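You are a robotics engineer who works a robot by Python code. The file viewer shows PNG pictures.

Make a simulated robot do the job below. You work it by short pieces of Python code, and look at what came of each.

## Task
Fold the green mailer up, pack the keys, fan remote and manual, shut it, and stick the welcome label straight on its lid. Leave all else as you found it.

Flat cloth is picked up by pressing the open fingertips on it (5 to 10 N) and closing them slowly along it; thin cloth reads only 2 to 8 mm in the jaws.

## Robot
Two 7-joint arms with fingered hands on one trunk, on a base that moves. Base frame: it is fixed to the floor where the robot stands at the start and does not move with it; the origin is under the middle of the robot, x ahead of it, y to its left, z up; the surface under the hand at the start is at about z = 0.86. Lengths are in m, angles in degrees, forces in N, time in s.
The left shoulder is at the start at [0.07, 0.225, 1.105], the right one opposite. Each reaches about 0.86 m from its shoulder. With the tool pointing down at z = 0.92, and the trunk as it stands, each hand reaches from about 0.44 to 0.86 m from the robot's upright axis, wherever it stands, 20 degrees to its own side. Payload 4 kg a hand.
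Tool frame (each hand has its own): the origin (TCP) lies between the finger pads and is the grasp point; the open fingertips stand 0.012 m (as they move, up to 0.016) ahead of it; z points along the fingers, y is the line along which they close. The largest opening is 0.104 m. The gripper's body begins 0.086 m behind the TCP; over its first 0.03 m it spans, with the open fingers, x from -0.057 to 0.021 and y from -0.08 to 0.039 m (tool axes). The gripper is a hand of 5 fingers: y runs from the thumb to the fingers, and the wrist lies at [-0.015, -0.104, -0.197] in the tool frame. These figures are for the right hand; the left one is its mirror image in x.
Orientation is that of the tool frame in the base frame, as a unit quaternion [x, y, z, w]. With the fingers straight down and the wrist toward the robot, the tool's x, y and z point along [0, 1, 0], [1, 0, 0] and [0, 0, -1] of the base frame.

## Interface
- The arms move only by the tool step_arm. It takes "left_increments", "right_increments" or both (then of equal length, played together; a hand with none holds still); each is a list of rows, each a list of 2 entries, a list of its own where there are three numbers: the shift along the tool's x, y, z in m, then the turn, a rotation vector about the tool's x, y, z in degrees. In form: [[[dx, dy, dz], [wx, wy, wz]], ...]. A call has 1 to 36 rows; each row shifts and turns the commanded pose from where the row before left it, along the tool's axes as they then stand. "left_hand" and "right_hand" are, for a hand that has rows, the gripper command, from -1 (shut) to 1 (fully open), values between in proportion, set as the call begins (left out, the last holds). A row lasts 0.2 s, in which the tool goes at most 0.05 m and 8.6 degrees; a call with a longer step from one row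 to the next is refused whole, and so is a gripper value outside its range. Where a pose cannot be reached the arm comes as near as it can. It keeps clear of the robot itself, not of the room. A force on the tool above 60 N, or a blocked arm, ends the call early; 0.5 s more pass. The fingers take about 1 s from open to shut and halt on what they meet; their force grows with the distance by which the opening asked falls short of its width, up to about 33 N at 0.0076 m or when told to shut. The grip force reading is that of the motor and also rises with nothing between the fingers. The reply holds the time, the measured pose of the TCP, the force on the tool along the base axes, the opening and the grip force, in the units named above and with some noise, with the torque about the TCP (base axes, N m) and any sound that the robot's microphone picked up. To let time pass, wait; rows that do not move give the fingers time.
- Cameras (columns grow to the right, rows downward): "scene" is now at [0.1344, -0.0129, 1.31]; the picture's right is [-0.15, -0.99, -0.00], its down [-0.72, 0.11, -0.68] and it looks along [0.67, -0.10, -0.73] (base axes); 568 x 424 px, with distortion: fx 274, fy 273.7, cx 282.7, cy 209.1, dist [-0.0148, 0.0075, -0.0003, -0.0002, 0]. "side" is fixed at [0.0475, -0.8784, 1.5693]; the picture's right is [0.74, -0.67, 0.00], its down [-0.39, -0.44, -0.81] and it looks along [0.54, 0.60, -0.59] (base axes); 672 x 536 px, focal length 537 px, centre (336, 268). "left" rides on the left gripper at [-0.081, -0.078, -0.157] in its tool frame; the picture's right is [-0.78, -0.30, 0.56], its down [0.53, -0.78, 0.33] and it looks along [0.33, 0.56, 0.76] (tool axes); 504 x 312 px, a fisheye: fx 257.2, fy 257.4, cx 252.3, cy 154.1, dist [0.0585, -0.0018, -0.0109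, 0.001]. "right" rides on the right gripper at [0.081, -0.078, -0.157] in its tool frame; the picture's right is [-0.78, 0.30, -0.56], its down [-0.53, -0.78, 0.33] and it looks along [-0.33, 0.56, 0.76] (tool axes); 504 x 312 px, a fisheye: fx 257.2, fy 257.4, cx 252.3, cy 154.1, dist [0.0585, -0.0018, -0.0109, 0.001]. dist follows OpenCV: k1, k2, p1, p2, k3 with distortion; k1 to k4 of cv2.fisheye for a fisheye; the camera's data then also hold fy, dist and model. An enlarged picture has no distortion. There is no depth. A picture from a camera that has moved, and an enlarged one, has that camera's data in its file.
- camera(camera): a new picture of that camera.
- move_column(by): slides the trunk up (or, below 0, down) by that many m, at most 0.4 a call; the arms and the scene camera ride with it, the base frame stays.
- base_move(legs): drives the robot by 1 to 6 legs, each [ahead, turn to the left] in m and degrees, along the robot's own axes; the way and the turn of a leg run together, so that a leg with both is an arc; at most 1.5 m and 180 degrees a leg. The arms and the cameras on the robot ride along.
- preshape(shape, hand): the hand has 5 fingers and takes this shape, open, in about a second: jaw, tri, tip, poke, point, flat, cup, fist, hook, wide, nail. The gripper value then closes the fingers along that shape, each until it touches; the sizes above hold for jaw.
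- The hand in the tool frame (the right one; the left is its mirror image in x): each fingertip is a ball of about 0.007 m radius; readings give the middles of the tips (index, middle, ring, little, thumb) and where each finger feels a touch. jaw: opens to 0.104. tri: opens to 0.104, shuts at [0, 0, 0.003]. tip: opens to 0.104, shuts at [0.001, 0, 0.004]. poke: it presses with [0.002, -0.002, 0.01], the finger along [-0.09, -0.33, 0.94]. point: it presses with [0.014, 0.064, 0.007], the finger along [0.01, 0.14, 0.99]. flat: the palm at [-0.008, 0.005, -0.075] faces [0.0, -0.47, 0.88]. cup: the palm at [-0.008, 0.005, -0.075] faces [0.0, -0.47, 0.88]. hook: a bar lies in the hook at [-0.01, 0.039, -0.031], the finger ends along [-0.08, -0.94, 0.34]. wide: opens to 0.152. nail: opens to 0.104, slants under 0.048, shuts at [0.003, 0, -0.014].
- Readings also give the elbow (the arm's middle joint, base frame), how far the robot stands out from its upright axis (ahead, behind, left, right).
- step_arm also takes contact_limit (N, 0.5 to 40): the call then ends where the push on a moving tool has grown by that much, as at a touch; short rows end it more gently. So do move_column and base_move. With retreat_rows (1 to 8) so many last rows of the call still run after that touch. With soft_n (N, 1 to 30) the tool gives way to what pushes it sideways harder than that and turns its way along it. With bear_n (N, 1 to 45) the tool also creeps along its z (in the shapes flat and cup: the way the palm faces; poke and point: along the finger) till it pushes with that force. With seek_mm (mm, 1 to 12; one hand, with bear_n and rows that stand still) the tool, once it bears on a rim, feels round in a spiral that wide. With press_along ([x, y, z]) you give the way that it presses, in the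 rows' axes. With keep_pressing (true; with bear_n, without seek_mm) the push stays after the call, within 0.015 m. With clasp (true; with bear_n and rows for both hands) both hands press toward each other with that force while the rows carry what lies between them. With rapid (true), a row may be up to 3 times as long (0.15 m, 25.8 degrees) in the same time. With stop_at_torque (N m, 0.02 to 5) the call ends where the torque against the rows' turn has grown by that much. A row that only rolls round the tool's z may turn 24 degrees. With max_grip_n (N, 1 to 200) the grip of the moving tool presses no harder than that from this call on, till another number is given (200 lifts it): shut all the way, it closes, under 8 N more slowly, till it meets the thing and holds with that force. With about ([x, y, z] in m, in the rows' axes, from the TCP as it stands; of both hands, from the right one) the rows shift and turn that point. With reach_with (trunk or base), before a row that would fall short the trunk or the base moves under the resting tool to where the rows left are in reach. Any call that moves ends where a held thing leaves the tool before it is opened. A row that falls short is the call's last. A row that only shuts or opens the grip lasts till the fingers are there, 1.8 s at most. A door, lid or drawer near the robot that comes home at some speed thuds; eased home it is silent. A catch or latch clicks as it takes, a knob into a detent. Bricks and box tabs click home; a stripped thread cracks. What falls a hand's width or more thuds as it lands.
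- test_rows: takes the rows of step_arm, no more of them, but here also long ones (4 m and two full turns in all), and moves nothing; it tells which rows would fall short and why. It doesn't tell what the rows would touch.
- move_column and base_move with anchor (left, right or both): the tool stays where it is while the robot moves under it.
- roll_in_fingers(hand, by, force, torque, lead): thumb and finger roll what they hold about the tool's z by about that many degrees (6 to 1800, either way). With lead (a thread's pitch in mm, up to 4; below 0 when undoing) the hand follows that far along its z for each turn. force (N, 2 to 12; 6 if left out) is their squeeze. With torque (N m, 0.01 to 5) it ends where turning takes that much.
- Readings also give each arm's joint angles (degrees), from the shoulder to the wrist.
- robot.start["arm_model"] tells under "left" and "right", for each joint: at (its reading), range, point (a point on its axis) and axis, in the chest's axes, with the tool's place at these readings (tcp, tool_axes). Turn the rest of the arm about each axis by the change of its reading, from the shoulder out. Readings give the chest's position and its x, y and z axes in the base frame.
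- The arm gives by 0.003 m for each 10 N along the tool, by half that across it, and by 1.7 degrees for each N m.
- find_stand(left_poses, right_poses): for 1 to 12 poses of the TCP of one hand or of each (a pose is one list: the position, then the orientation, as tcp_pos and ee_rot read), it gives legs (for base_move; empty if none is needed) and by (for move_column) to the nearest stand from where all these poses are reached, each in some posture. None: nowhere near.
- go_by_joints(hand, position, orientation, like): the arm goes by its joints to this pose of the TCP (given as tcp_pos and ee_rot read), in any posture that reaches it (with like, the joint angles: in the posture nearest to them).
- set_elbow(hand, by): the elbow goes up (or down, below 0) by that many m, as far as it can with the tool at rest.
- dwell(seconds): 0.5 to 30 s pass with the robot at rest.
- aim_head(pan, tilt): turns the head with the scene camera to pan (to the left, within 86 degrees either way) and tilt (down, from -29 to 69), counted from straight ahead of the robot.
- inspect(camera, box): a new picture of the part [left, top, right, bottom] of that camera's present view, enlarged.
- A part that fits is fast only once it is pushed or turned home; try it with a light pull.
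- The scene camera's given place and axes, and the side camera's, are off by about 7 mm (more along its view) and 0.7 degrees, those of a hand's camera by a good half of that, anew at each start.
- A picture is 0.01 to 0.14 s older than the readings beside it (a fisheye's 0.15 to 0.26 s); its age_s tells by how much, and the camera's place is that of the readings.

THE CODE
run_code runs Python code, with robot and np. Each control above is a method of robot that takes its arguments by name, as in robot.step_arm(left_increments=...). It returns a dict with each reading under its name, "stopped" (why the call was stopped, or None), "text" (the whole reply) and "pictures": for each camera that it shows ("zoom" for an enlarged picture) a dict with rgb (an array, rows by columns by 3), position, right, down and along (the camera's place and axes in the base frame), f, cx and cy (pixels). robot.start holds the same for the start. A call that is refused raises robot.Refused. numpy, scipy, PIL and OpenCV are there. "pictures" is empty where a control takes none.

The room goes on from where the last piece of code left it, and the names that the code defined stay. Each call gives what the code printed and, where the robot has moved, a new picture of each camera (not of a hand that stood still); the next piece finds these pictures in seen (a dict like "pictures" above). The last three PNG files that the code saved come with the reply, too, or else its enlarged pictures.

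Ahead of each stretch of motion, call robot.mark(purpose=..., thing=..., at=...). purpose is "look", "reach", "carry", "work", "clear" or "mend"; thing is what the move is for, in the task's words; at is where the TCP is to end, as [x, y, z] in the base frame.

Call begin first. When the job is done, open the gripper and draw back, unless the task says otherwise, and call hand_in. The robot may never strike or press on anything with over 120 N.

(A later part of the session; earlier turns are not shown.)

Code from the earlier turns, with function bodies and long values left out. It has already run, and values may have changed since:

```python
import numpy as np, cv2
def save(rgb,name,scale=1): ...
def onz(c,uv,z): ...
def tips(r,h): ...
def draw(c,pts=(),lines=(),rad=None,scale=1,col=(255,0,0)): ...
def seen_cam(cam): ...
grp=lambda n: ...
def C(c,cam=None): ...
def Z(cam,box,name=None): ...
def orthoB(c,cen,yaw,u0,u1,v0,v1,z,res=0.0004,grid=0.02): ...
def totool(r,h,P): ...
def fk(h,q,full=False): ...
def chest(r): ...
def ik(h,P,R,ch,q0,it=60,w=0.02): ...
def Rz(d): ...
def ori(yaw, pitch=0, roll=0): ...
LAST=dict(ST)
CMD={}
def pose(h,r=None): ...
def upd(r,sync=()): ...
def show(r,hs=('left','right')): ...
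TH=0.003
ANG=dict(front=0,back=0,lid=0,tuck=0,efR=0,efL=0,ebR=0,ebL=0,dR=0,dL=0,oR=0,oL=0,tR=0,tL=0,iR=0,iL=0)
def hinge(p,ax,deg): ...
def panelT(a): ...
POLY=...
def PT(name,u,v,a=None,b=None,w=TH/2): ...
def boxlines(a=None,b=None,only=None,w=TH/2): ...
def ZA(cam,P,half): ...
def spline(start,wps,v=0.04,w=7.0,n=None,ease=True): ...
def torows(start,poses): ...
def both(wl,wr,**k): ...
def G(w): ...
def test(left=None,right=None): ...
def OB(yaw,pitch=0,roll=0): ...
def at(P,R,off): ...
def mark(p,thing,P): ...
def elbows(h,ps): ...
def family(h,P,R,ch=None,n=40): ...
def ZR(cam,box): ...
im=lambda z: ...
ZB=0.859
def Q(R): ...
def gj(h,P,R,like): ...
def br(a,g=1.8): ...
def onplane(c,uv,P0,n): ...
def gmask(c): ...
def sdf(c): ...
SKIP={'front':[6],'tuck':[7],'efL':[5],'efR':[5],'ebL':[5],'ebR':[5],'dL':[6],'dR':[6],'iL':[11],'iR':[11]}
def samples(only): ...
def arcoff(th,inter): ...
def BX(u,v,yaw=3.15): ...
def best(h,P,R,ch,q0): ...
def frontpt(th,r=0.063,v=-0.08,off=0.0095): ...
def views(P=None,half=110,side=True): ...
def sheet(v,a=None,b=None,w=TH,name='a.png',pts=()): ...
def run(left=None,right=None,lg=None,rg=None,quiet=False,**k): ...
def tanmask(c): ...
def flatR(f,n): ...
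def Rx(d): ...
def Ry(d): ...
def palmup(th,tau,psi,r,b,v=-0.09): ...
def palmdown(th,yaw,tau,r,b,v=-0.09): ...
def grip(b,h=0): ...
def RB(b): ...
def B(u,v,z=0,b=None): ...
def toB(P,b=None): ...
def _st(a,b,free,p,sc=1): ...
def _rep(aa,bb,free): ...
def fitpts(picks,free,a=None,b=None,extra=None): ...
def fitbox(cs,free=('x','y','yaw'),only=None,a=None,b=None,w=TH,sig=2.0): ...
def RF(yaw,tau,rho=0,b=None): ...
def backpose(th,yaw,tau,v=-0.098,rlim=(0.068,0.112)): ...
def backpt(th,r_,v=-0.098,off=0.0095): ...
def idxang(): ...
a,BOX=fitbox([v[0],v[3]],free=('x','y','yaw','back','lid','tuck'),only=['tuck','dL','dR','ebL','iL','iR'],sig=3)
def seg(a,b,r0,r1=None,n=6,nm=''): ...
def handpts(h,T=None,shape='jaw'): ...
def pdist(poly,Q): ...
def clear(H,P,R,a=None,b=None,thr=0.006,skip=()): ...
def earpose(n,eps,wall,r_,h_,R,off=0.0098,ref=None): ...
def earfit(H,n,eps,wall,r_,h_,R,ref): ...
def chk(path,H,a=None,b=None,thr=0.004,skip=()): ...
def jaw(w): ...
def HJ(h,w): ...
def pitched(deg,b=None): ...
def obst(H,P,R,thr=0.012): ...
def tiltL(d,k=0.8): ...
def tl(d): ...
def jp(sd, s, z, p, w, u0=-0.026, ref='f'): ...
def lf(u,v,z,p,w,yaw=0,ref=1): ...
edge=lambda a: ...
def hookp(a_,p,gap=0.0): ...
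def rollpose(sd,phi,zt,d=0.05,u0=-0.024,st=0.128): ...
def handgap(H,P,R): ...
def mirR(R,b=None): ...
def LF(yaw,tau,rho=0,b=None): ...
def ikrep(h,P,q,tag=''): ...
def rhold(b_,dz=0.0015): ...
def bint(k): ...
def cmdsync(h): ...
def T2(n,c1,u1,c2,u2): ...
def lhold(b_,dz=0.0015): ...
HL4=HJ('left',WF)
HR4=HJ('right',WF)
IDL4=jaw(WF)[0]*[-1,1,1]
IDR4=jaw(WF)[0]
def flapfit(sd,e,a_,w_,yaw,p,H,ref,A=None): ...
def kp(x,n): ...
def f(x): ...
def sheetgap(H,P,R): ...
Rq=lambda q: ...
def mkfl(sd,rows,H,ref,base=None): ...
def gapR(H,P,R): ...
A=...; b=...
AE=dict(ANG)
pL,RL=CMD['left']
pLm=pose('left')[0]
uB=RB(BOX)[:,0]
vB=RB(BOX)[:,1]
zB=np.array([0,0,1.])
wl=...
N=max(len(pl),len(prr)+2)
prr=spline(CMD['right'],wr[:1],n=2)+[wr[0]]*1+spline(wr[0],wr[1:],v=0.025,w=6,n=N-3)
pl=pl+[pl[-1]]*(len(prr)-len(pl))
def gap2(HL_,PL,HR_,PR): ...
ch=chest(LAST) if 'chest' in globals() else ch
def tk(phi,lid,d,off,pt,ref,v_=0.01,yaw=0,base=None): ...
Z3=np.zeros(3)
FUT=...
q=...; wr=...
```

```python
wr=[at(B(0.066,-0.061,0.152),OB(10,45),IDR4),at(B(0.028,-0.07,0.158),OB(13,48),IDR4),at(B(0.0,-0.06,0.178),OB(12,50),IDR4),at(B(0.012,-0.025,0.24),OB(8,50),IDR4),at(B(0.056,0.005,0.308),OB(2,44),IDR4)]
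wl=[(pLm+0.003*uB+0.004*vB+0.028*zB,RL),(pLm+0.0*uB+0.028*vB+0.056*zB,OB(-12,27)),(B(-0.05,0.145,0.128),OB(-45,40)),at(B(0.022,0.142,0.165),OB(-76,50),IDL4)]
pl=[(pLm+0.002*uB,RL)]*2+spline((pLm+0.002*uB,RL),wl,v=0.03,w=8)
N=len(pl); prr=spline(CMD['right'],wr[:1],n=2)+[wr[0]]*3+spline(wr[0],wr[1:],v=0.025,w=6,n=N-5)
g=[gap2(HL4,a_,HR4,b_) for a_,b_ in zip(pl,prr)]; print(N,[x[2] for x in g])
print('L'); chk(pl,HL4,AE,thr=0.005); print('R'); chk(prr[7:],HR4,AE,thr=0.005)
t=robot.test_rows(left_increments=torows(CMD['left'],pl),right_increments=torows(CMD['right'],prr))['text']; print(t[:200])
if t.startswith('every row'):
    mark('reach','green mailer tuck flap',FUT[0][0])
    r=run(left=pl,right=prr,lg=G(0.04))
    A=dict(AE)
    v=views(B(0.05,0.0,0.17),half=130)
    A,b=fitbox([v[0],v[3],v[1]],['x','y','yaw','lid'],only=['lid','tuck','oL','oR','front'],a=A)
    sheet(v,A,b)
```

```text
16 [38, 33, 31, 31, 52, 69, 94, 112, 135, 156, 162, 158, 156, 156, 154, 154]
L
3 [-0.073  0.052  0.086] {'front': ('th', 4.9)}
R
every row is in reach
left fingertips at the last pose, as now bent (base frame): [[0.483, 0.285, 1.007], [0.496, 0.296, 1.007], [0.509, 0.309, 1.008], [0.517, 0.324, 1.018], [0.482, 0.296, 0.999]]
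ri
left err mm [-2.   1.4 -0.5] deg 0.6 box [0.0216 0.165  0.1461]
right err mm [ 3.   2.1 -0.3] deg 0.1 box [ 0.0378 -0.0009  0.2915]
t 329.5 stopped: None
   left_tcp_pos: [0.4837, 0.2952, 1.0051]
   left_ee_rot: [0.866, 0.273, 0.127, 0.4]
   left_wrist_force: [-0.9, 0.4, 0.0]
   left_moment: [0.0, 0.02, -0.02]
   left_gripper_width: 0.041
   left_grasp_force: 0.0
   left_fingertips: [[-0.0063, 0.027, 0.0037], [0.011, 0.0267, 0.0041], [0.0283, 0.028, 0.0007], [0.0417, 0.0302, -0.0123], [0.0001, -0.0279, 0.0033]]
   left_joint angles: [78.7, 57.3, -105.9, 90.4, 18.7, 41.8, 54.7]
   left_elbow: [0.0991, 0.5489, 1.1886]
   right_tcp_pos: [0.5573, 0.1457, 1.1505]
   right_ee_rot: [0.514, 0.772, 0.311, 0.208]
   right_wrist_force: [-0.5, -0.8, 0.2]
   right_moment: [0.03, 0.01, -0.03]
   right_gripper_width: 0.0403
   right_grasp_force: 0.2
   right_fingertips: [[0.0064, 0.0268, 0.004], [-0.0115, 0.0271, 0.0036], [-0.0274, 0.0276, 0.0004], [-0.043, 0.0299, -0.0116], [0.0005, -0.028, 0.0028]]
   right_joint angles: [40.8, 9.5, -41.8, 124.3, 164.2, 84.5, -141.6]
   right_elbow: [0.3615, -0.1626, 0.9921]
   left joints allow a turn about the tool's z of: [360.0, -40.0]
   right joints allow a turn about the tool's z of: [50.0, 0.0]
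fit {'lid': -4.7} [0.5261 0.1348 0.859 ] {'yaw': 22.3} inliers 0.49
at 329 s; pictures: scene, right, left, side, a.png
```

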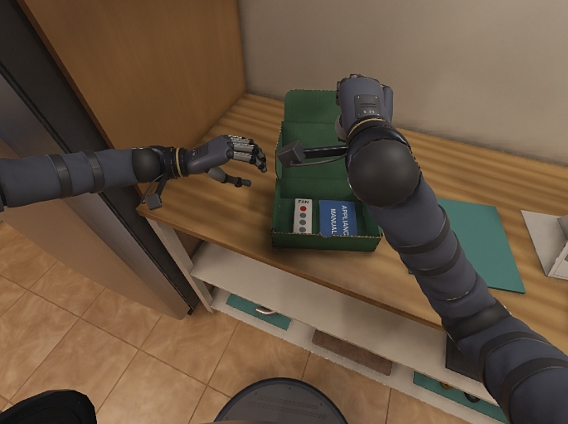

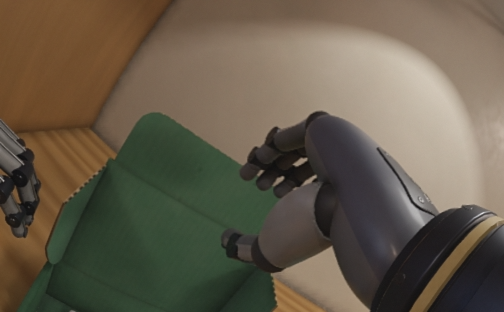

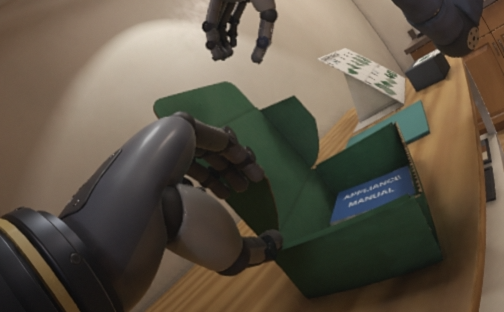

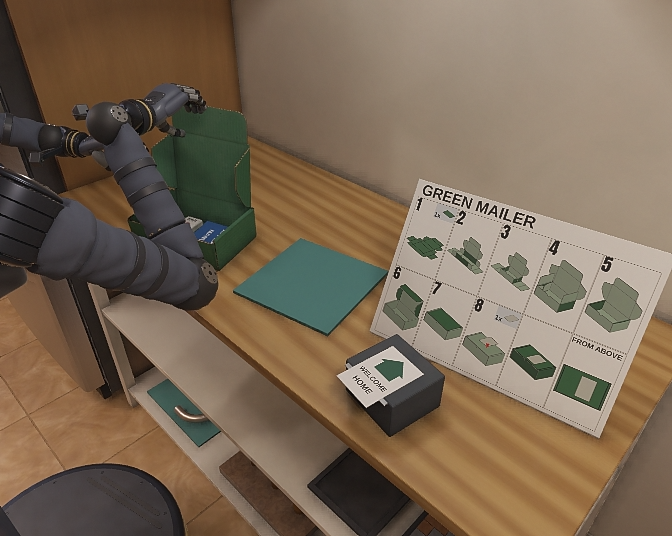

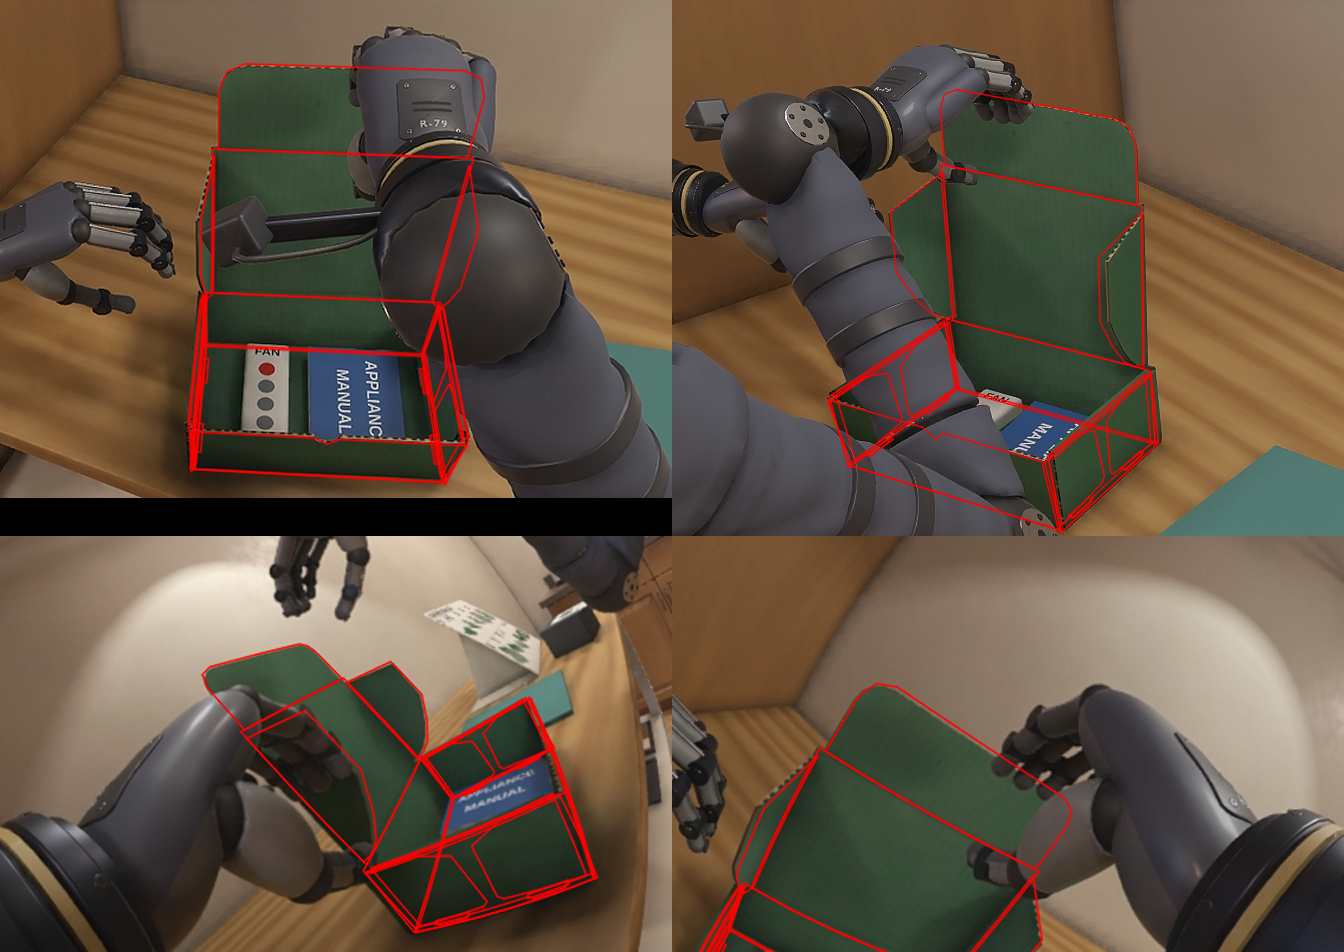

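```python
A,b=fitbox([v[0],v[3],v[2]],['dR','dL'],only=['dR','dL'],a=A,b=b)
A,b=fitbox([v[0],v[3],v[1]],['front'],only=['front'],a=A,b=b)
A2,b2=fitbox([v[0],v[3],v[1],v[2]],['lid','tuck','back'],only=['lid','tuck','dR','dL'],a=A,b=b)
BOX.update(b); ANG.update(A)
z1=ZA('side',B(0.04,-0.1,0.12),60); z2=ZA('scene',B(0.04,0.1,0.12),60)
i1=draw(z1,lines=boxlines(ANG,BOX,w=TH)); i2=draw(z2,lines=boxlines(ANG,BOX,w=TH))
save(np.hstack([i1[:424],i2[:424]]) if i1.shape[0]>=424 else i1,'a.png')
print(np.round(toB(PT('lid',0.153,0)),4),np.round(toB(PT('tuck',0.373,0)),4), np.round(toB(PT('dL',0.25,0.173,w=0)),4), np.round(toB(PT('dR',0.25,-0.173,w=0)),4), np.round(toB(PT('dL',0.25,0.108,w=0)),4))
```

```text
fit {'dR': 84.4, 'dL': 82.9} [0.5261 0.1348 0.859 ] {'yaw': 22.3} inliers 0.42
fit {'front': 84.9} [0.5261 0.1348 0.859 ] {'yaw': 22.3} inliers 0.59
fit {'lid': -2.0, 'tuck': 7.9, 'back': 83.0} [0.5261 0.1348 0.859 ] {'yaw': 22.3} inliers 0.42
Traceback (most recent call last):
  File "code184", line 7, in <module>
    save(np.hstack([i1[:424],i2[:424]]) if i1.shape[0]>=424 else i1,'a.png')
         ~~~~~~~~~^^^^^^^^^^^^^^^^^^^^^
ValueError: all the input array dimensions except for the concatenation axis must match exactly, but along dimension 0, the array at index 0 has size 424 and the array at index 1 has size 421
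at 329 s; pictures: 973_zoom.png, 975_zoom.png
```

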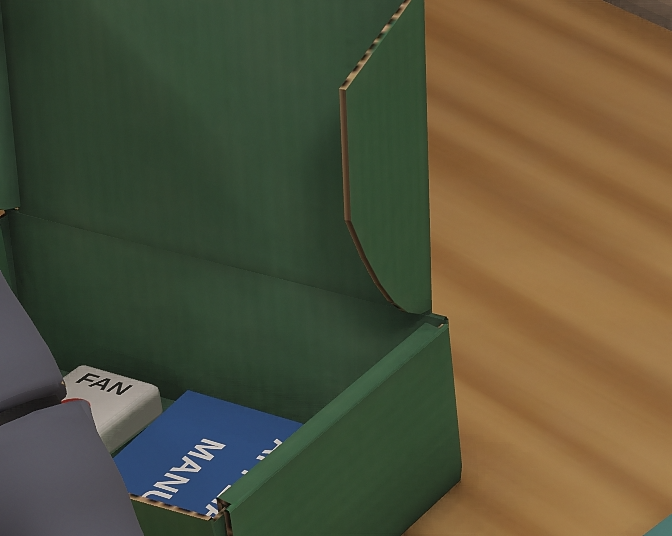

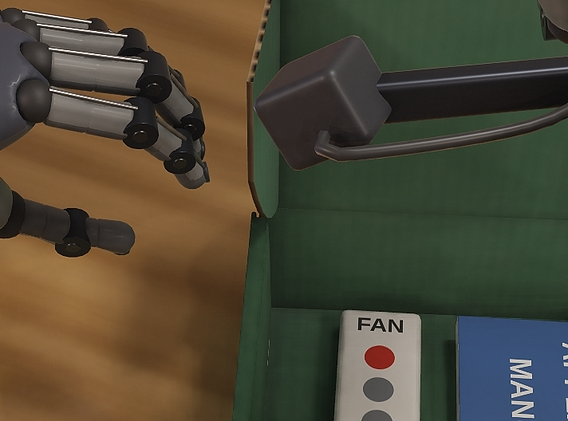

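```python
print(np.round(toB(PT('lid',0.153,0)),4),np.round(toB(PT('tuck',0.373,0)),4), np.round(toB(PT('dL',0.25,0.173,w=0)),4), np.round(toB(PT('dR',0.25,-0.173,w=0)),4), np.round(toB(PT('dL',0.25,0.108,w=0)),4))
print(np.round(toB(PT('tuck',0.373,0,A2,b2)),4))
HR0=HJ('right',0.003)
LID=ANG['lid']
for pt in (34,38):
  for d in (0.05,0.054):
    P=tk(0,LID,d,0,pt,Z3); print(pt,d,np.round(toB(P[0]),3),clear(HR4,*P,thr=0.02))
    W=toB(P[0]+jaw(0.003)@P[1].T); print(np.round(W[:,[0,2]],3).tolist())
P0=tk(0,LID,0.052,0,36,Z3)
ap=[at(B(0.092,0.012,0.316),OB(0,40),IDR4),(P0[0]+0.012*zB+0.002*uB,OB(0,37)),P0]
pa=spline(CMD['right'],ap,v=0.018,w=5); chk(pa,HR4,thr=0.008)
print(robot.test_rows(right_increments=torows(CMD['right'],pa))['text'][:250])
```

```text
[0.0817 0.     0.0778] [ 0.1145 -0.      0.2954] [0.0325 0.1175 0.1833] [ 0.0323 -0.1158  0.1834] [0.0963 0.1095 0.1737]
[0.1106 0.     0.2956]
34 0.05 [0.112 0.01  0.276] {'tuck': ('lit', 5.5)}
[[0.121, 0.277], [0.121, 0.277], [0.119, 0.281], [0.114, 0.292], [0.105, 0.268]]
34 0.054 [0.112 0.01  0.28 ] {'tuck': ('lit', 8.6)}
[[0.121, 0.281], [0.121, 0.281], [0.12, 0.285], [0.115, 0.296], [0.106, 0.272]]
38 0.05 [0.112 0.01  0.276] {'tuck': ('lit', 4.7)}
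[[0.121, 0.278], [0.121, 0.278], [0.119, 0.281], [0.113, 0.292], [0.106, 0.267]]
38 0.054 [0.112 0.01  0.28 ] {'tuck': ('th', 7.8)}
[[0.121, 0.282], [0.121, 0.282], [0.12, 0.285], [0.114, 0.296], [0.106, 0.271]]
6 [0.113 0.01  0.284] {'tuck': ('th', 7.9)}
7 [0.112 0.01  0.278] {'tuck': ('lit', 6.7)}
every row is in reach
right fingertips at the last pose, as now bent (base frame): [[0.646, 0.2, 1.149], [0.652, 0.185, 1.148], [0.657, 0.169, 1.152], [0.658, 0.152, 1.163], [0.606, 0.178, 1.117]]
at 329 s; pictures: scene, side
```

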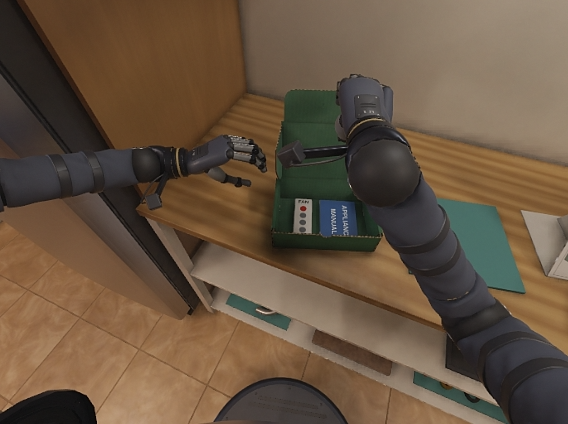

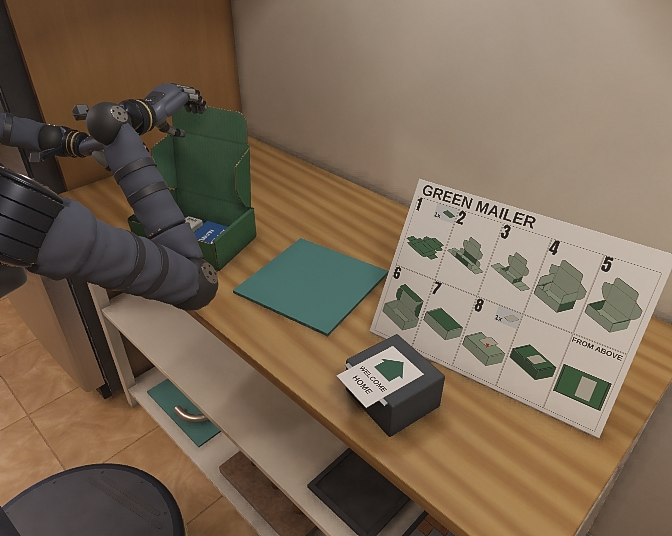

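```python
P0=tk(0,LID,0.052,0,36,Z3); P0=(P0[0]-0.003*uB,P0[1])
uB=RB(BOX)[:,0]; vB=RB(BOX)[:,1]
ap=[at(B(0.092,0.012,0.316),OB(0,40),IDR4),(P0[0]+0.012*zB+0.004*uB,OB(0,37)),P0]
pa=spline(CMD['right'],ap,v=0.018,w=5)
r=run(right=pa,quiet=True); print(LAST['right_wrist_force'],LAST.get('right_touch'))
mark('work','green mailer tuck flap',tk(70,LID,0.052,0,66,Z3)[0])
pb=[tk(ph_,LID,0.052,0,pt,Z3) for ph_,pt in ((5,36),(11,37),(17,38),(22,40))]
r=run(right=pb,rg=-1,max_grip_n=22)
A=dict(ANG); A['tuck']=22
v=views(B(0.08,0.0,0.2),half=110)
A,b=fitbox([v[0],v[3],v[1]],['lid','tuck'],only=['lid','tuck','dR'],a=A)
sheet(v,A,b)
```

```text
[1.2, -0.5, 0.4] [[0.0101, 0.0292, 0.0121], None, None, None, None]
right err mm [-1.8 -1.9 -0.9] deg 0.5 box [0.0896 0.0089 0.2758]
t 332.7 stopped: None
   right_tcp_pos: [0.6056, 0.1771, 1.1348]
   right_ee_rot: [0.527, 0.779, 0.282, 0.19]
   right_wrist_force: [0.0, -0.1, 1.0]
   right_moment: [-0.01, 0.01, 0.01]
   right_gripper_width: 0.0138
   right_grasp_force: 0.0
   right_fingertips: [[0.0051, 0.0124, 0.0027], [-0.0112, 0.0123, 0.0038], [-0.028, 0.014, 0.0004], [-0.0429, 0.0205, -0.0117], [0.0, -0.0163, 0.0038]]
   right_joint angles: [39.5, -1.8, -32.9, 110.2, 162.8, 76.9, -151.1]
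   right_elbow: [0.3401, -0.1062, 0.9871]
   right joints allow a turn about the tool's z of: [20.0, 0.0]
fit {'lid': -1.9, 'tuck': 12.3} [0.5261 0.1348 0.859 ] {'yaw': 22.3} inliers 0.45
at 333 s; pictures: scene, right, side, a.png
```

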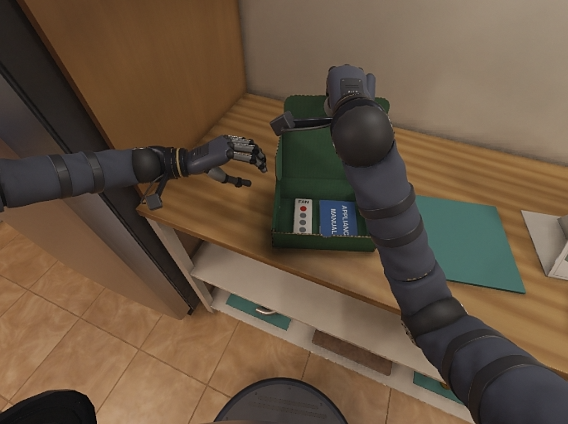

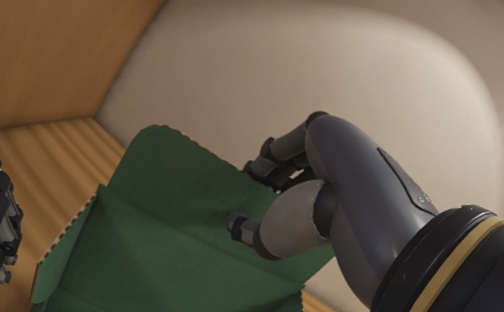

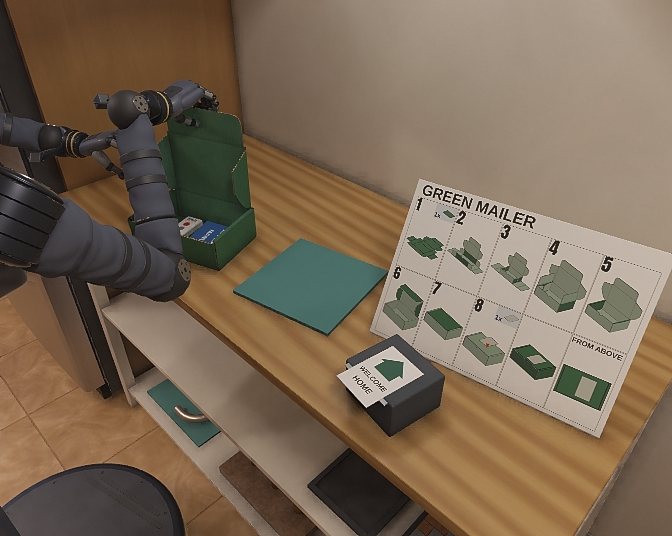

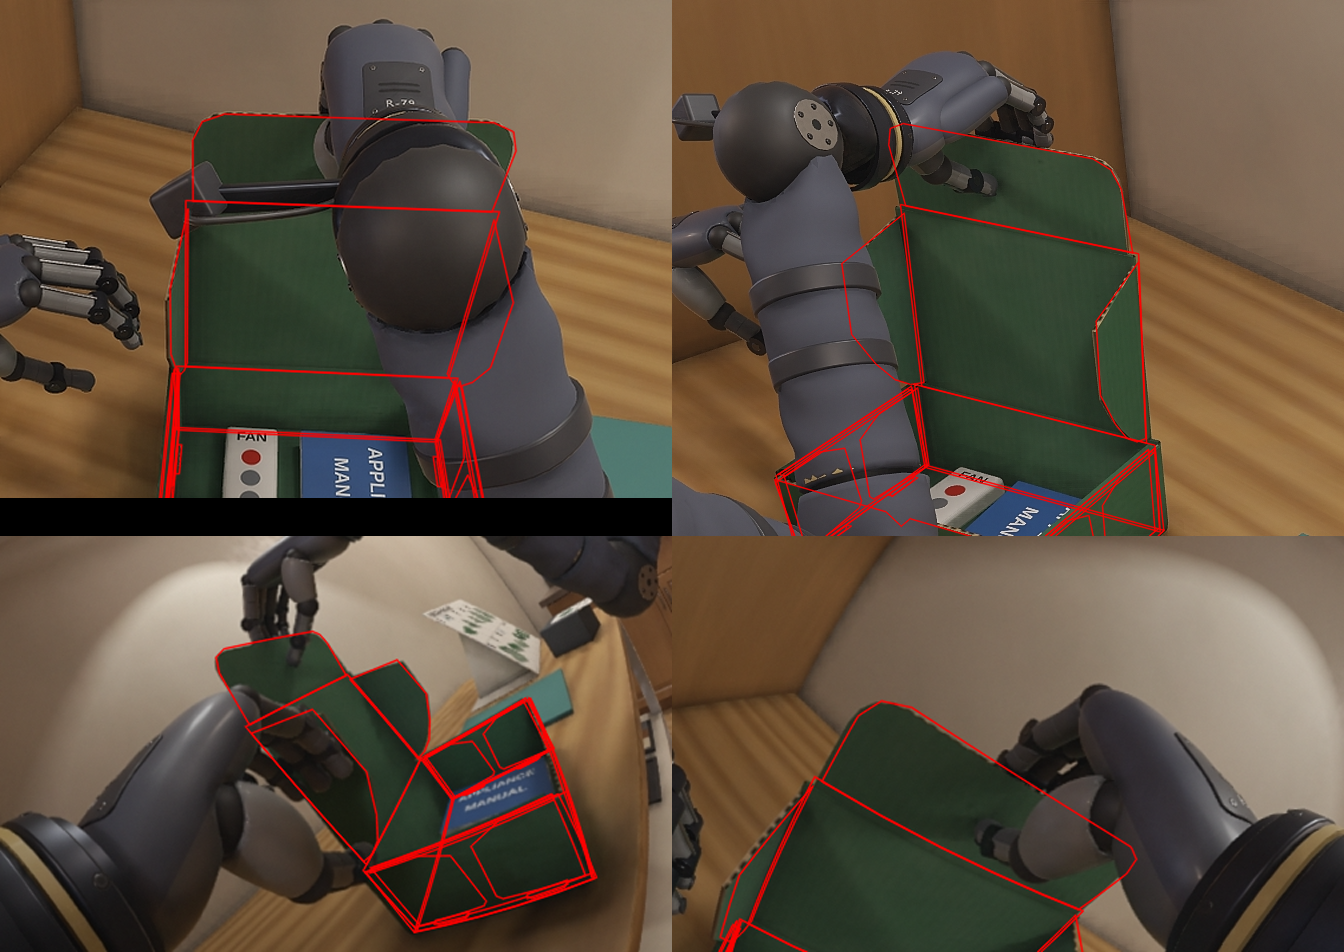

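```python
rr=robot.camera(camera='right'); print(rr['text'][:1500])
```

```text
taken
at 333 s; pictures: none, as the robot has not moved
```

```python
pb=[tk(ph_,LID,0.052,0,pt,Z3) for ph_,pt in ((24,42),(28,45),(34,49),(40,53))]
r=run(right=pb,rg=-1)
A['tuck']=36;A['lid']=-4
v=views(B(0.08,0.0,0.2),half=110)
A,b=fitbox([v[0],v[3],v[1]],['lid','tuck'],only=['lid','tuck','dR'],a=A)
sheet(v,A,b)
```

```text
right err mm [-0.4 -1.8  2.2] deg 0.3 box [0.0759 0.0085 0.2727]
t 334.2 stopped: None
   right_tcp_pos: [0.5931, 0.1715, 1.1317]
   right_ee_rot: [0.497, 0.743, 0.372, 0.25]
   right_wrist_force: [-1.7, -1.3, 5.8]
   right_moment: [-0.14, 0.26, 0.15]
   right_gripper_width: 0.0057
   right_grasp_force: 22.1
   right_fingertips: [[0.0062, 0.009, 0.0023], [-0.0114, 0.0071, 0.0041], [-0.028, 0.0117, -0.0008], [-0.0431, 0.0187, -0.0132], [0.0008, -0.0064, 0.0009]]
   right_touch: [[0.0081, 0.0151, -0.0138], [-0.0106, 0.0041, 0.0011], [-0.0278, 0.0075, -0.0032], [-0.043, 0.0146, -0.0145], [0.0005, -0.0015, 0.0046]]
   right_joint angles: [35.4, 7.9, -42.2, 115.1, 152.1, 66.1, -136.6]
   right_elbow: [0.3371, -0.1613, 0.9719]
   right joints allow a turn about the tool's z of: [30.0, -10.0]
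fit {'lid': -1.4, 'tuck': 26.6} [0.5261 0.1348 0.859 ] {'yaw': 22.3} inliers 0.48
at 334 s; pictures: scene, right, side, a.png
```

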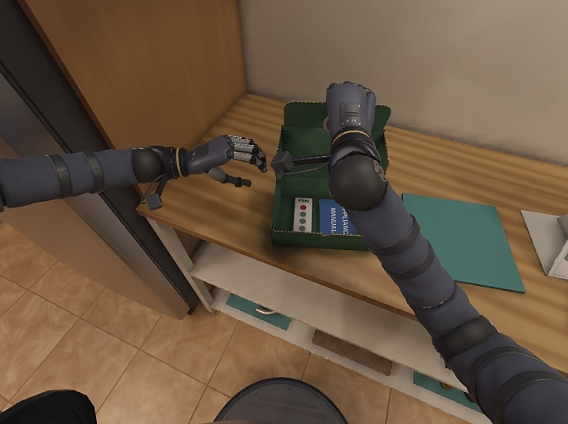

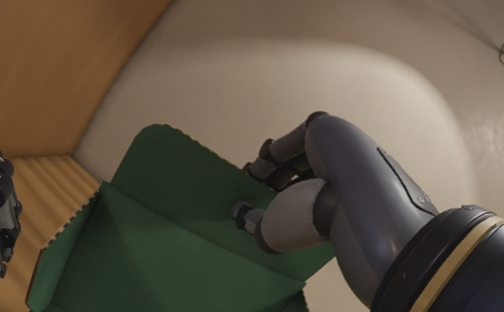

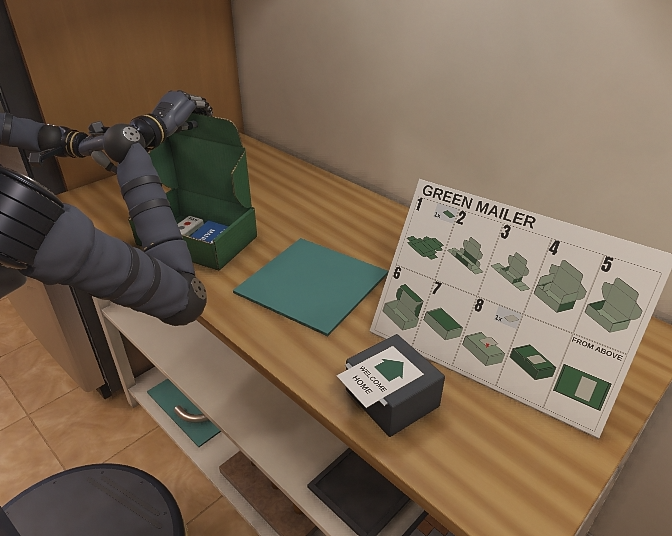

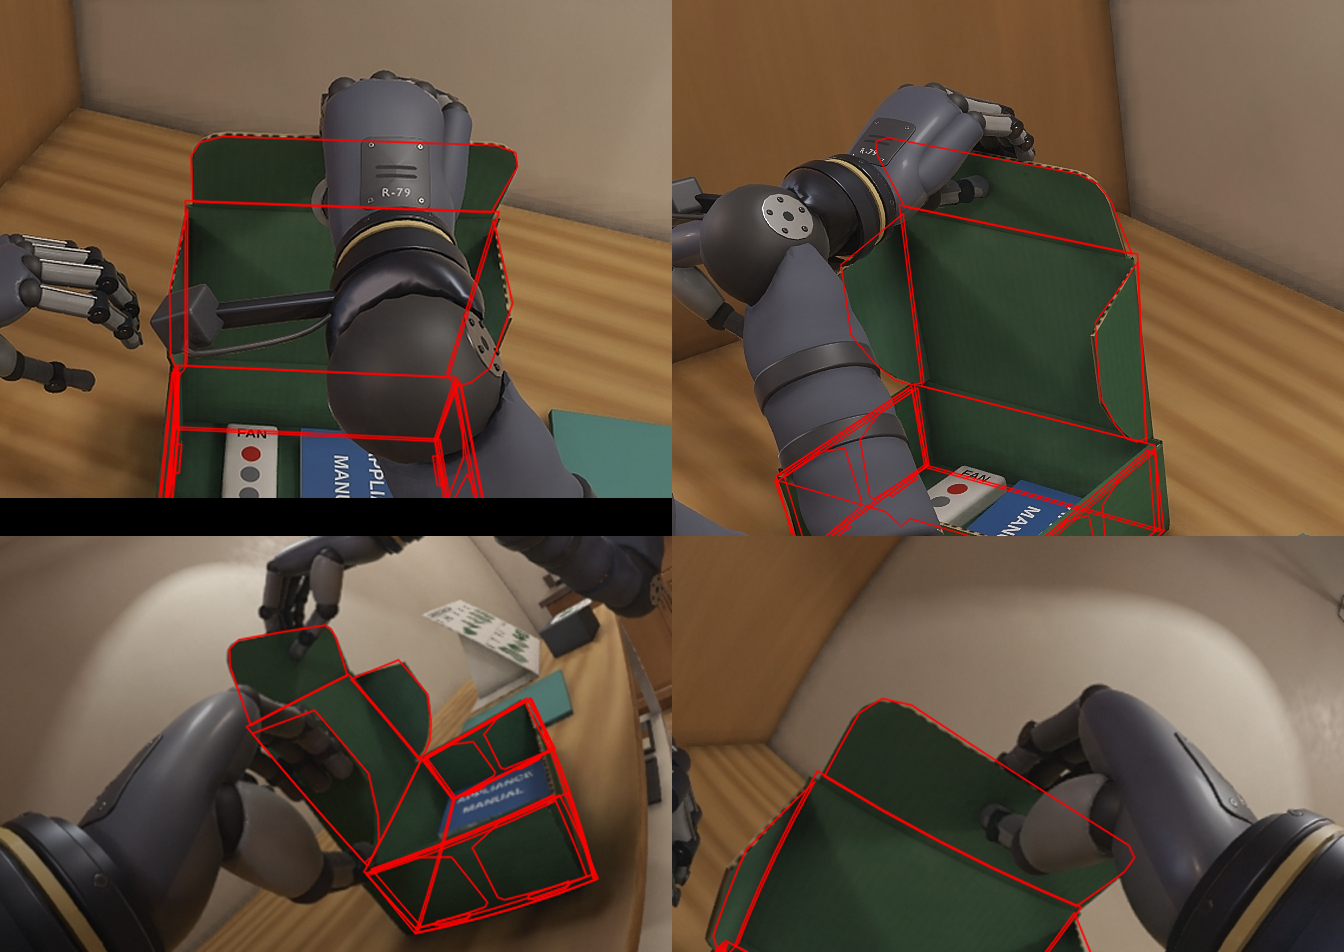

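```python
LID=-2.0
pb=spline(CMD['right'],[tk(ph_,LID,0.050,0,pt,Z3) for ph_,pt in ((45,60),(60,67),(76,72))],v=0.008,w=4)
print(len(pb)); print([gap2(HL4,CMD['left'],HR4,q)[2] for q in pb])
r=run(right=pb)
A['tuck']=72;A['lid']=-1
v=views(B(0.06,0.0,0.18),half=110)
A,b=fitbox([v[0],v[3],v[1]],['x','y','yaw'],only=['oL','oR','front','back'],a=A)
A,b=fitbox([v[0],v[3],v[1]],['lid','tuck'],only=['lid','tuck','dR'],a=A,b=b)
sheet(v,A,b)
```

```text
8
[128, 127, 125, 124, 123, 122, 120, 119]
right err mm [-2.1  0.6  4.5] deg 0.8 box [0.0482 0.0113 0.2485]
t 336.3 stopped: None
   right_tcp_pos: [0.5664, 0.1636, 1.1075]
   right_ee_rot: [0.447, 0.67, 0.491, 0.332]
   right_wrist_force: [-1.4, 0.2, 7.1]
   right_moment: [-0.12, -0.12, 0.08]
   right_gripper_width: 0.0047
   right_grasp_force: 22.1
   right_fingertips: [[0.0057, 0.0075, 0.0036], [-0.0154, 0.0071, 0.0042], [-0.0265, 0.0106, -0.002], [-0.0424, 0.0174, -0.0131], [-0.0011, -0.004, 0.0]]
   right_touch: [[0.0058, 0.0044, 0.0021], [-0.0153, 0.0025, 0.0024], [-0.0258, 0.0113, -0.0051], -, [-0.001, 0.0011, 0.0014]]
   right_joint angles: [23.3, 12.9, -47.5, 113.2, 116.4, 48.5, -110.1]
   right_elbow: [0.2924, -0.2107, 0.9365]
   right joints allow a turn about the tool's z of: [40.0, -60.0]
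fit {} [0.532  0.1369 0.859 ] {'yaw': 23.61} inliers 0.32
fit {'lid': 3.3, 'tuck': 62.5} [0.532  0.1369 0.859 ] {'yaw': 23.61} inliers 0.49
at 336 s; pictures: scene, right, side, a.png
```

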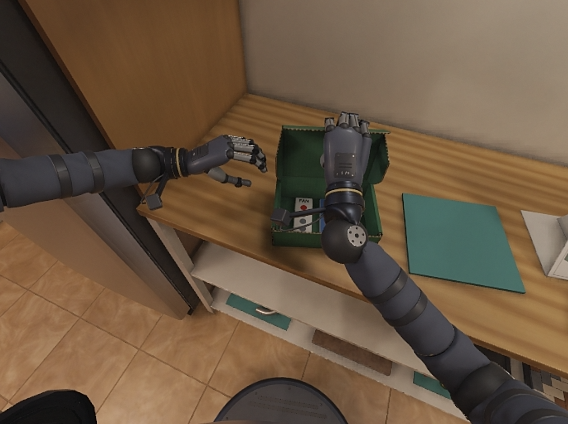

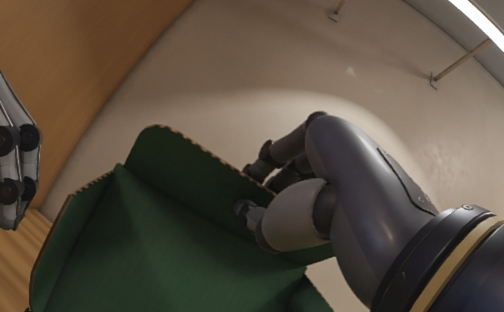

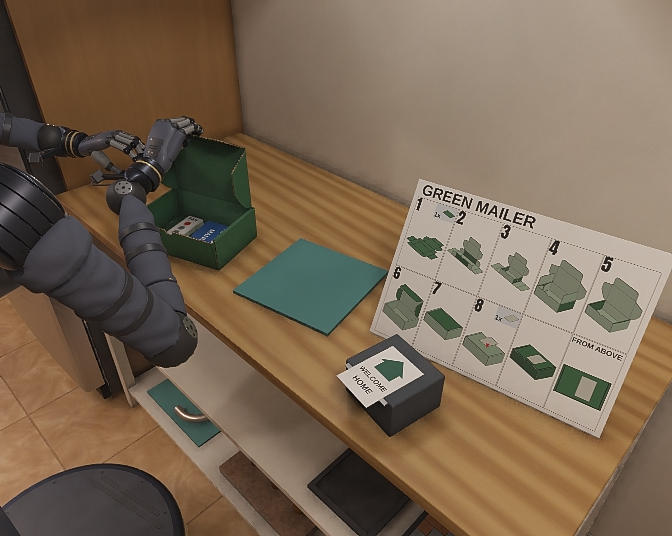

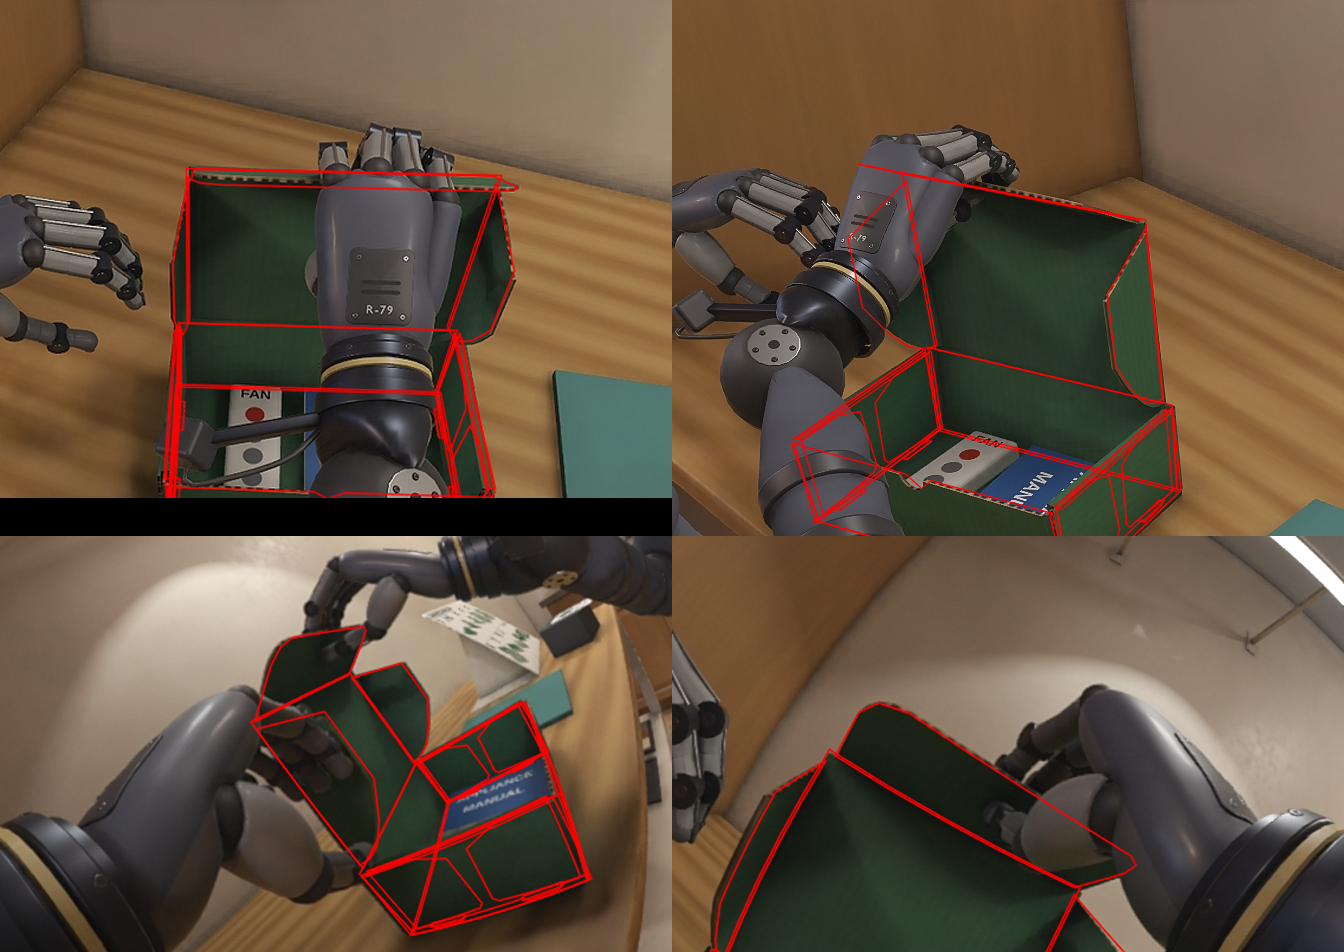

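```python
print(SKIP)
zs_=ZA('side',B(0.0,-0.06,0.05),60); zc=ZA('scene',B(-0.03,0.0,0.05),70); zl=ZA('left',B(0.0,0.08,0.05),110)
a3=dict(A); 
for w_ in (0,TH):
    a4,b4=fitbox([zs_,zc,zl],['x','y','yaw','front','oR','oL'],only=['oL','oR','front'],a=a3,b=dict(BOX),w=w_)
    save(np.vstack([np.pad(i,((0,0),(0,672-i.shape[1]),(0,0))) for i in [draw(c,lines=boxlines(a4,b4,w=0)) for c in (zs_,zc,zl)]]),'a.png' if w_==0 else 'b.png')
```

```text
{'front': [6], 'tuck': [7], 'efL': [5], 'efR': [5], 'ebL': [5], 'ebR': [5], 'dL': [6], 'dR': [6], 'iL': [11], 'iR': [11]}
fit {'front': 94.0, 'oR': 90.0, 'oL': 90.0} [0.5213 0.1305 0.859 ] {'yaw': 21.69} inliers 0.7
fit {'front': 91.4, 'oR': 90.0, 'oL': 90.0} [0.5216 0.1306 0.859 ] {'yaw': 21.69} inliers 0.7
at 336 s; pictures: a.png, b.png
```

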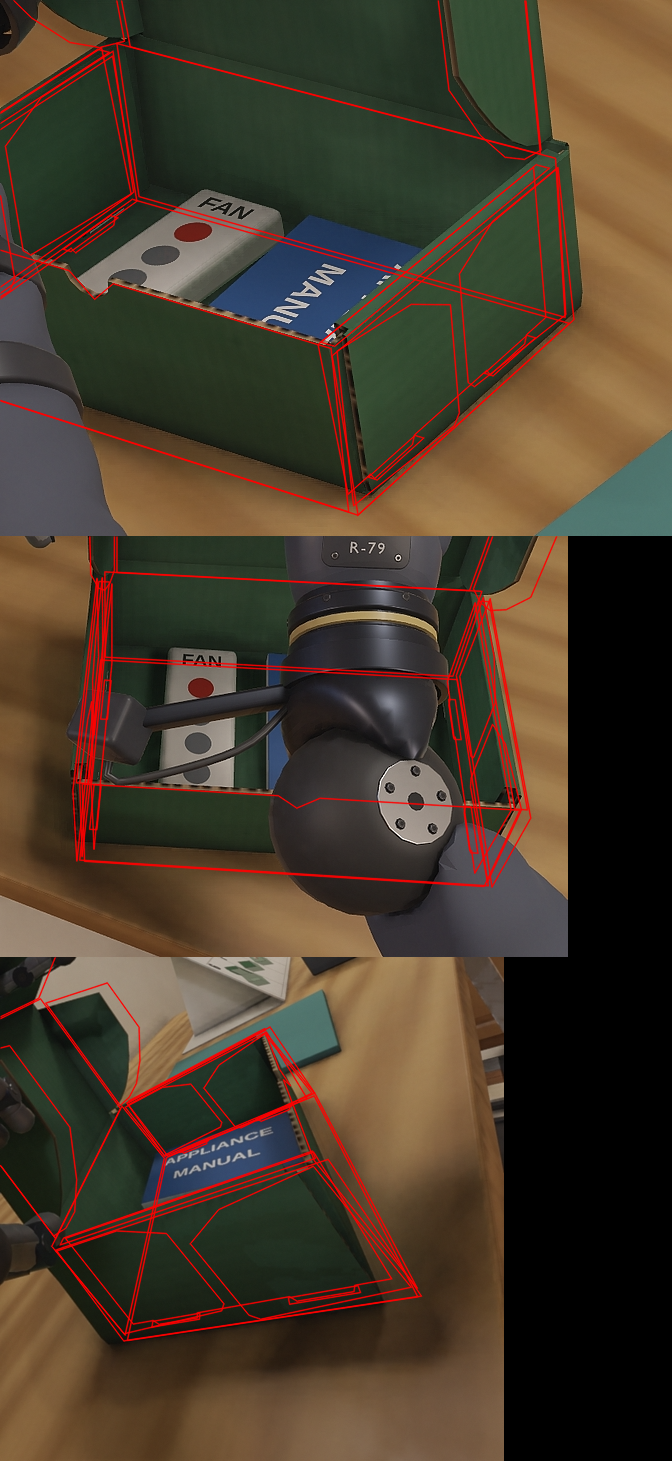

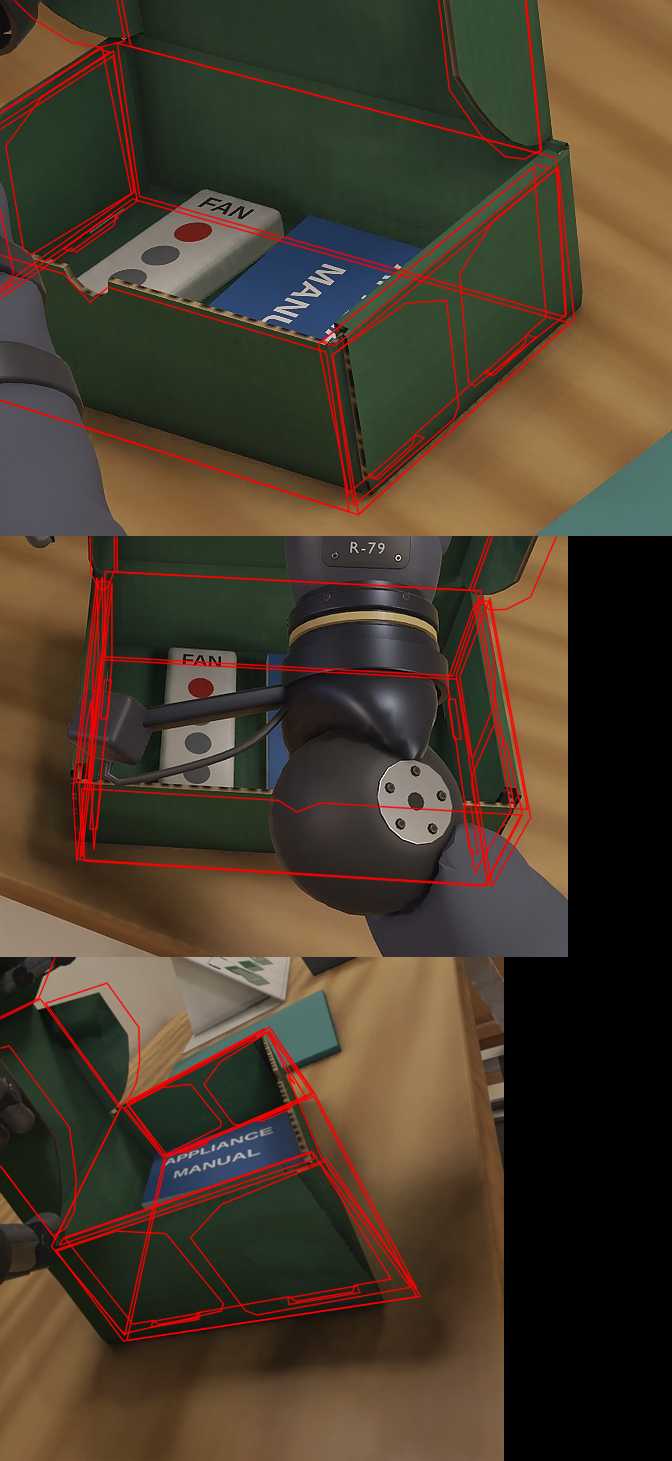

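```python
print(POLY['base'],POLY['oR'])
for n,c,uv in [('RF',zs_,(372,497)),('RB',zs_,(581,312)),('F1',zs_,(85,408)),('F2',zs_,(365,489)),('LB',zl,(116,389)),('LF',zl,(385,333)),('F3',zc,(86,841-536)),('F4',zc,(275,853-536))]:
    print(n,np.round(toB(onz(c,uv,ZB)),4))
t=T2('RFtop',zs_,(346,335),zc,(519,798-536)); print(np.round(toB(t),4))
t=T2('front wall R top',zs_,(334,341),zc,(513,804-536)); print(np.round(toB(t),4))
save(np.asarray(ZA('left',B(-0.05,0.12,0.02),50)['rgb']).astype(np.uint8),'a.png')
save(np.asarray(ZA('side',B(-0.07,-0.12,0.03),25)['rgb']).astype(np.uint8),'b.png')
```

```text
[(-0.0765, -0.1185), (-0.0765, 0.1185), (0.0765, 0.1185), (0.0765, -0.1185)] [(-0.078, -0.1185), (-0.078, -0.194), (0.078, -0.194), (0.078, -0.1185)]
RF [-0.0716 -0.1183  0.    ]
RB [ 0.0788 -0.1215  0.    ]
F1 [-0.0712  0.0253  0.    ]
F2 [-0.0684 -0.1126  0.    ]
LB [0.0794 0.1188 0.    ]
LF [-0.0711  0.1108  0.    ]
F3 [-0.0686  0.1141  0.    ]
F4 [-0.0699  0.0022  0.    ]
RFtop [ 0.5039 -0.0018  0.9358] [0.0008, 0.0008]
[-0.0724 -0.118   0.0768]
front wall R top [ 0.4996 -0.      0.9343] [0.0006, 0.0006]
[-0.0757 -0.1147  0.0753]
at 336 s; pictures: a.png, b.png
```

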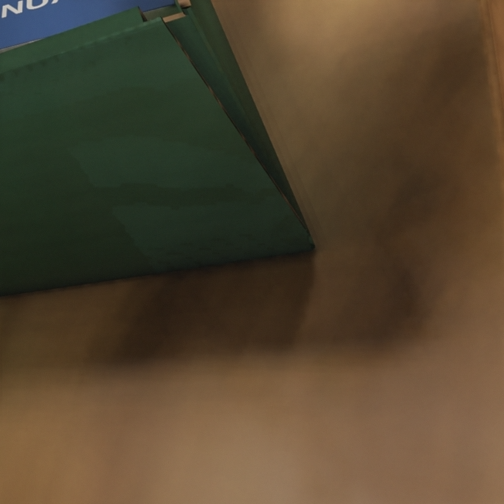

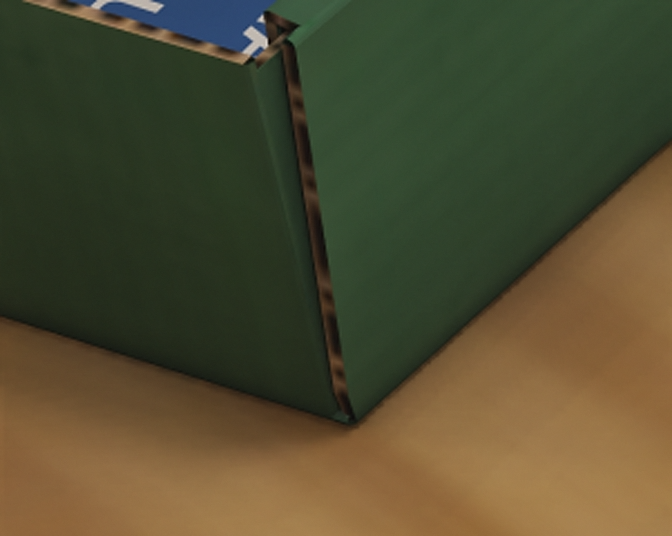

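```python
BOX['c']=BOX['c']+0.004*uB-0.0012*vB; BOX['yaw']=22.7; ANG['front']=86.5
uB=RB(BOX)[:,0]; vB=RB(BOX)[:,1]
A=dict(ANG); A['lid']=2; A['tuck']=63
A,b=fitbox([v[0],v[3],v[1],v[2]],['lid','tuck','back'],only=['lid','tuck','dR','dL'],a=A)
sheet(v,A,b)
sc=C(seen_cam('scene'),'scene')
for uv in [(197,310),(192,314),(160,322),(100,268),(60,236)]: print(uv,np.round(onz(sc,uv,0.0),3))
for uv in [(138,208),(247,93)]: print(uv,np.round(onz(sc,uv,ZB),3))
save(cv2.resize(np.asarray(sc['rgb']).astype(np.uint8)[:, :300],None,fx=2.2,fy=2.2),'b.png')
```

```text
fit {'lid': 7.3, 'tuck': 62.1, 'back': 82.5} [0.5302 0.1352 0.859 ] {'yaw': 22.7} inliers 0.47
(197, 310) [0.343 0.647 0.   ]
(192, 314) [0.315 0.658 0.   ]
(160, 322) [0.213 0.779 0.   ]
(100, 268) [0.293 1.288 0.   ]
(60, 236) [0.34  1.684 0.   ]
(138, 208) [0.363 0.594 0.859]
(247, 93) [0.99  0.627 0.859]
at 336 s; pictures: a.png, b.png
```

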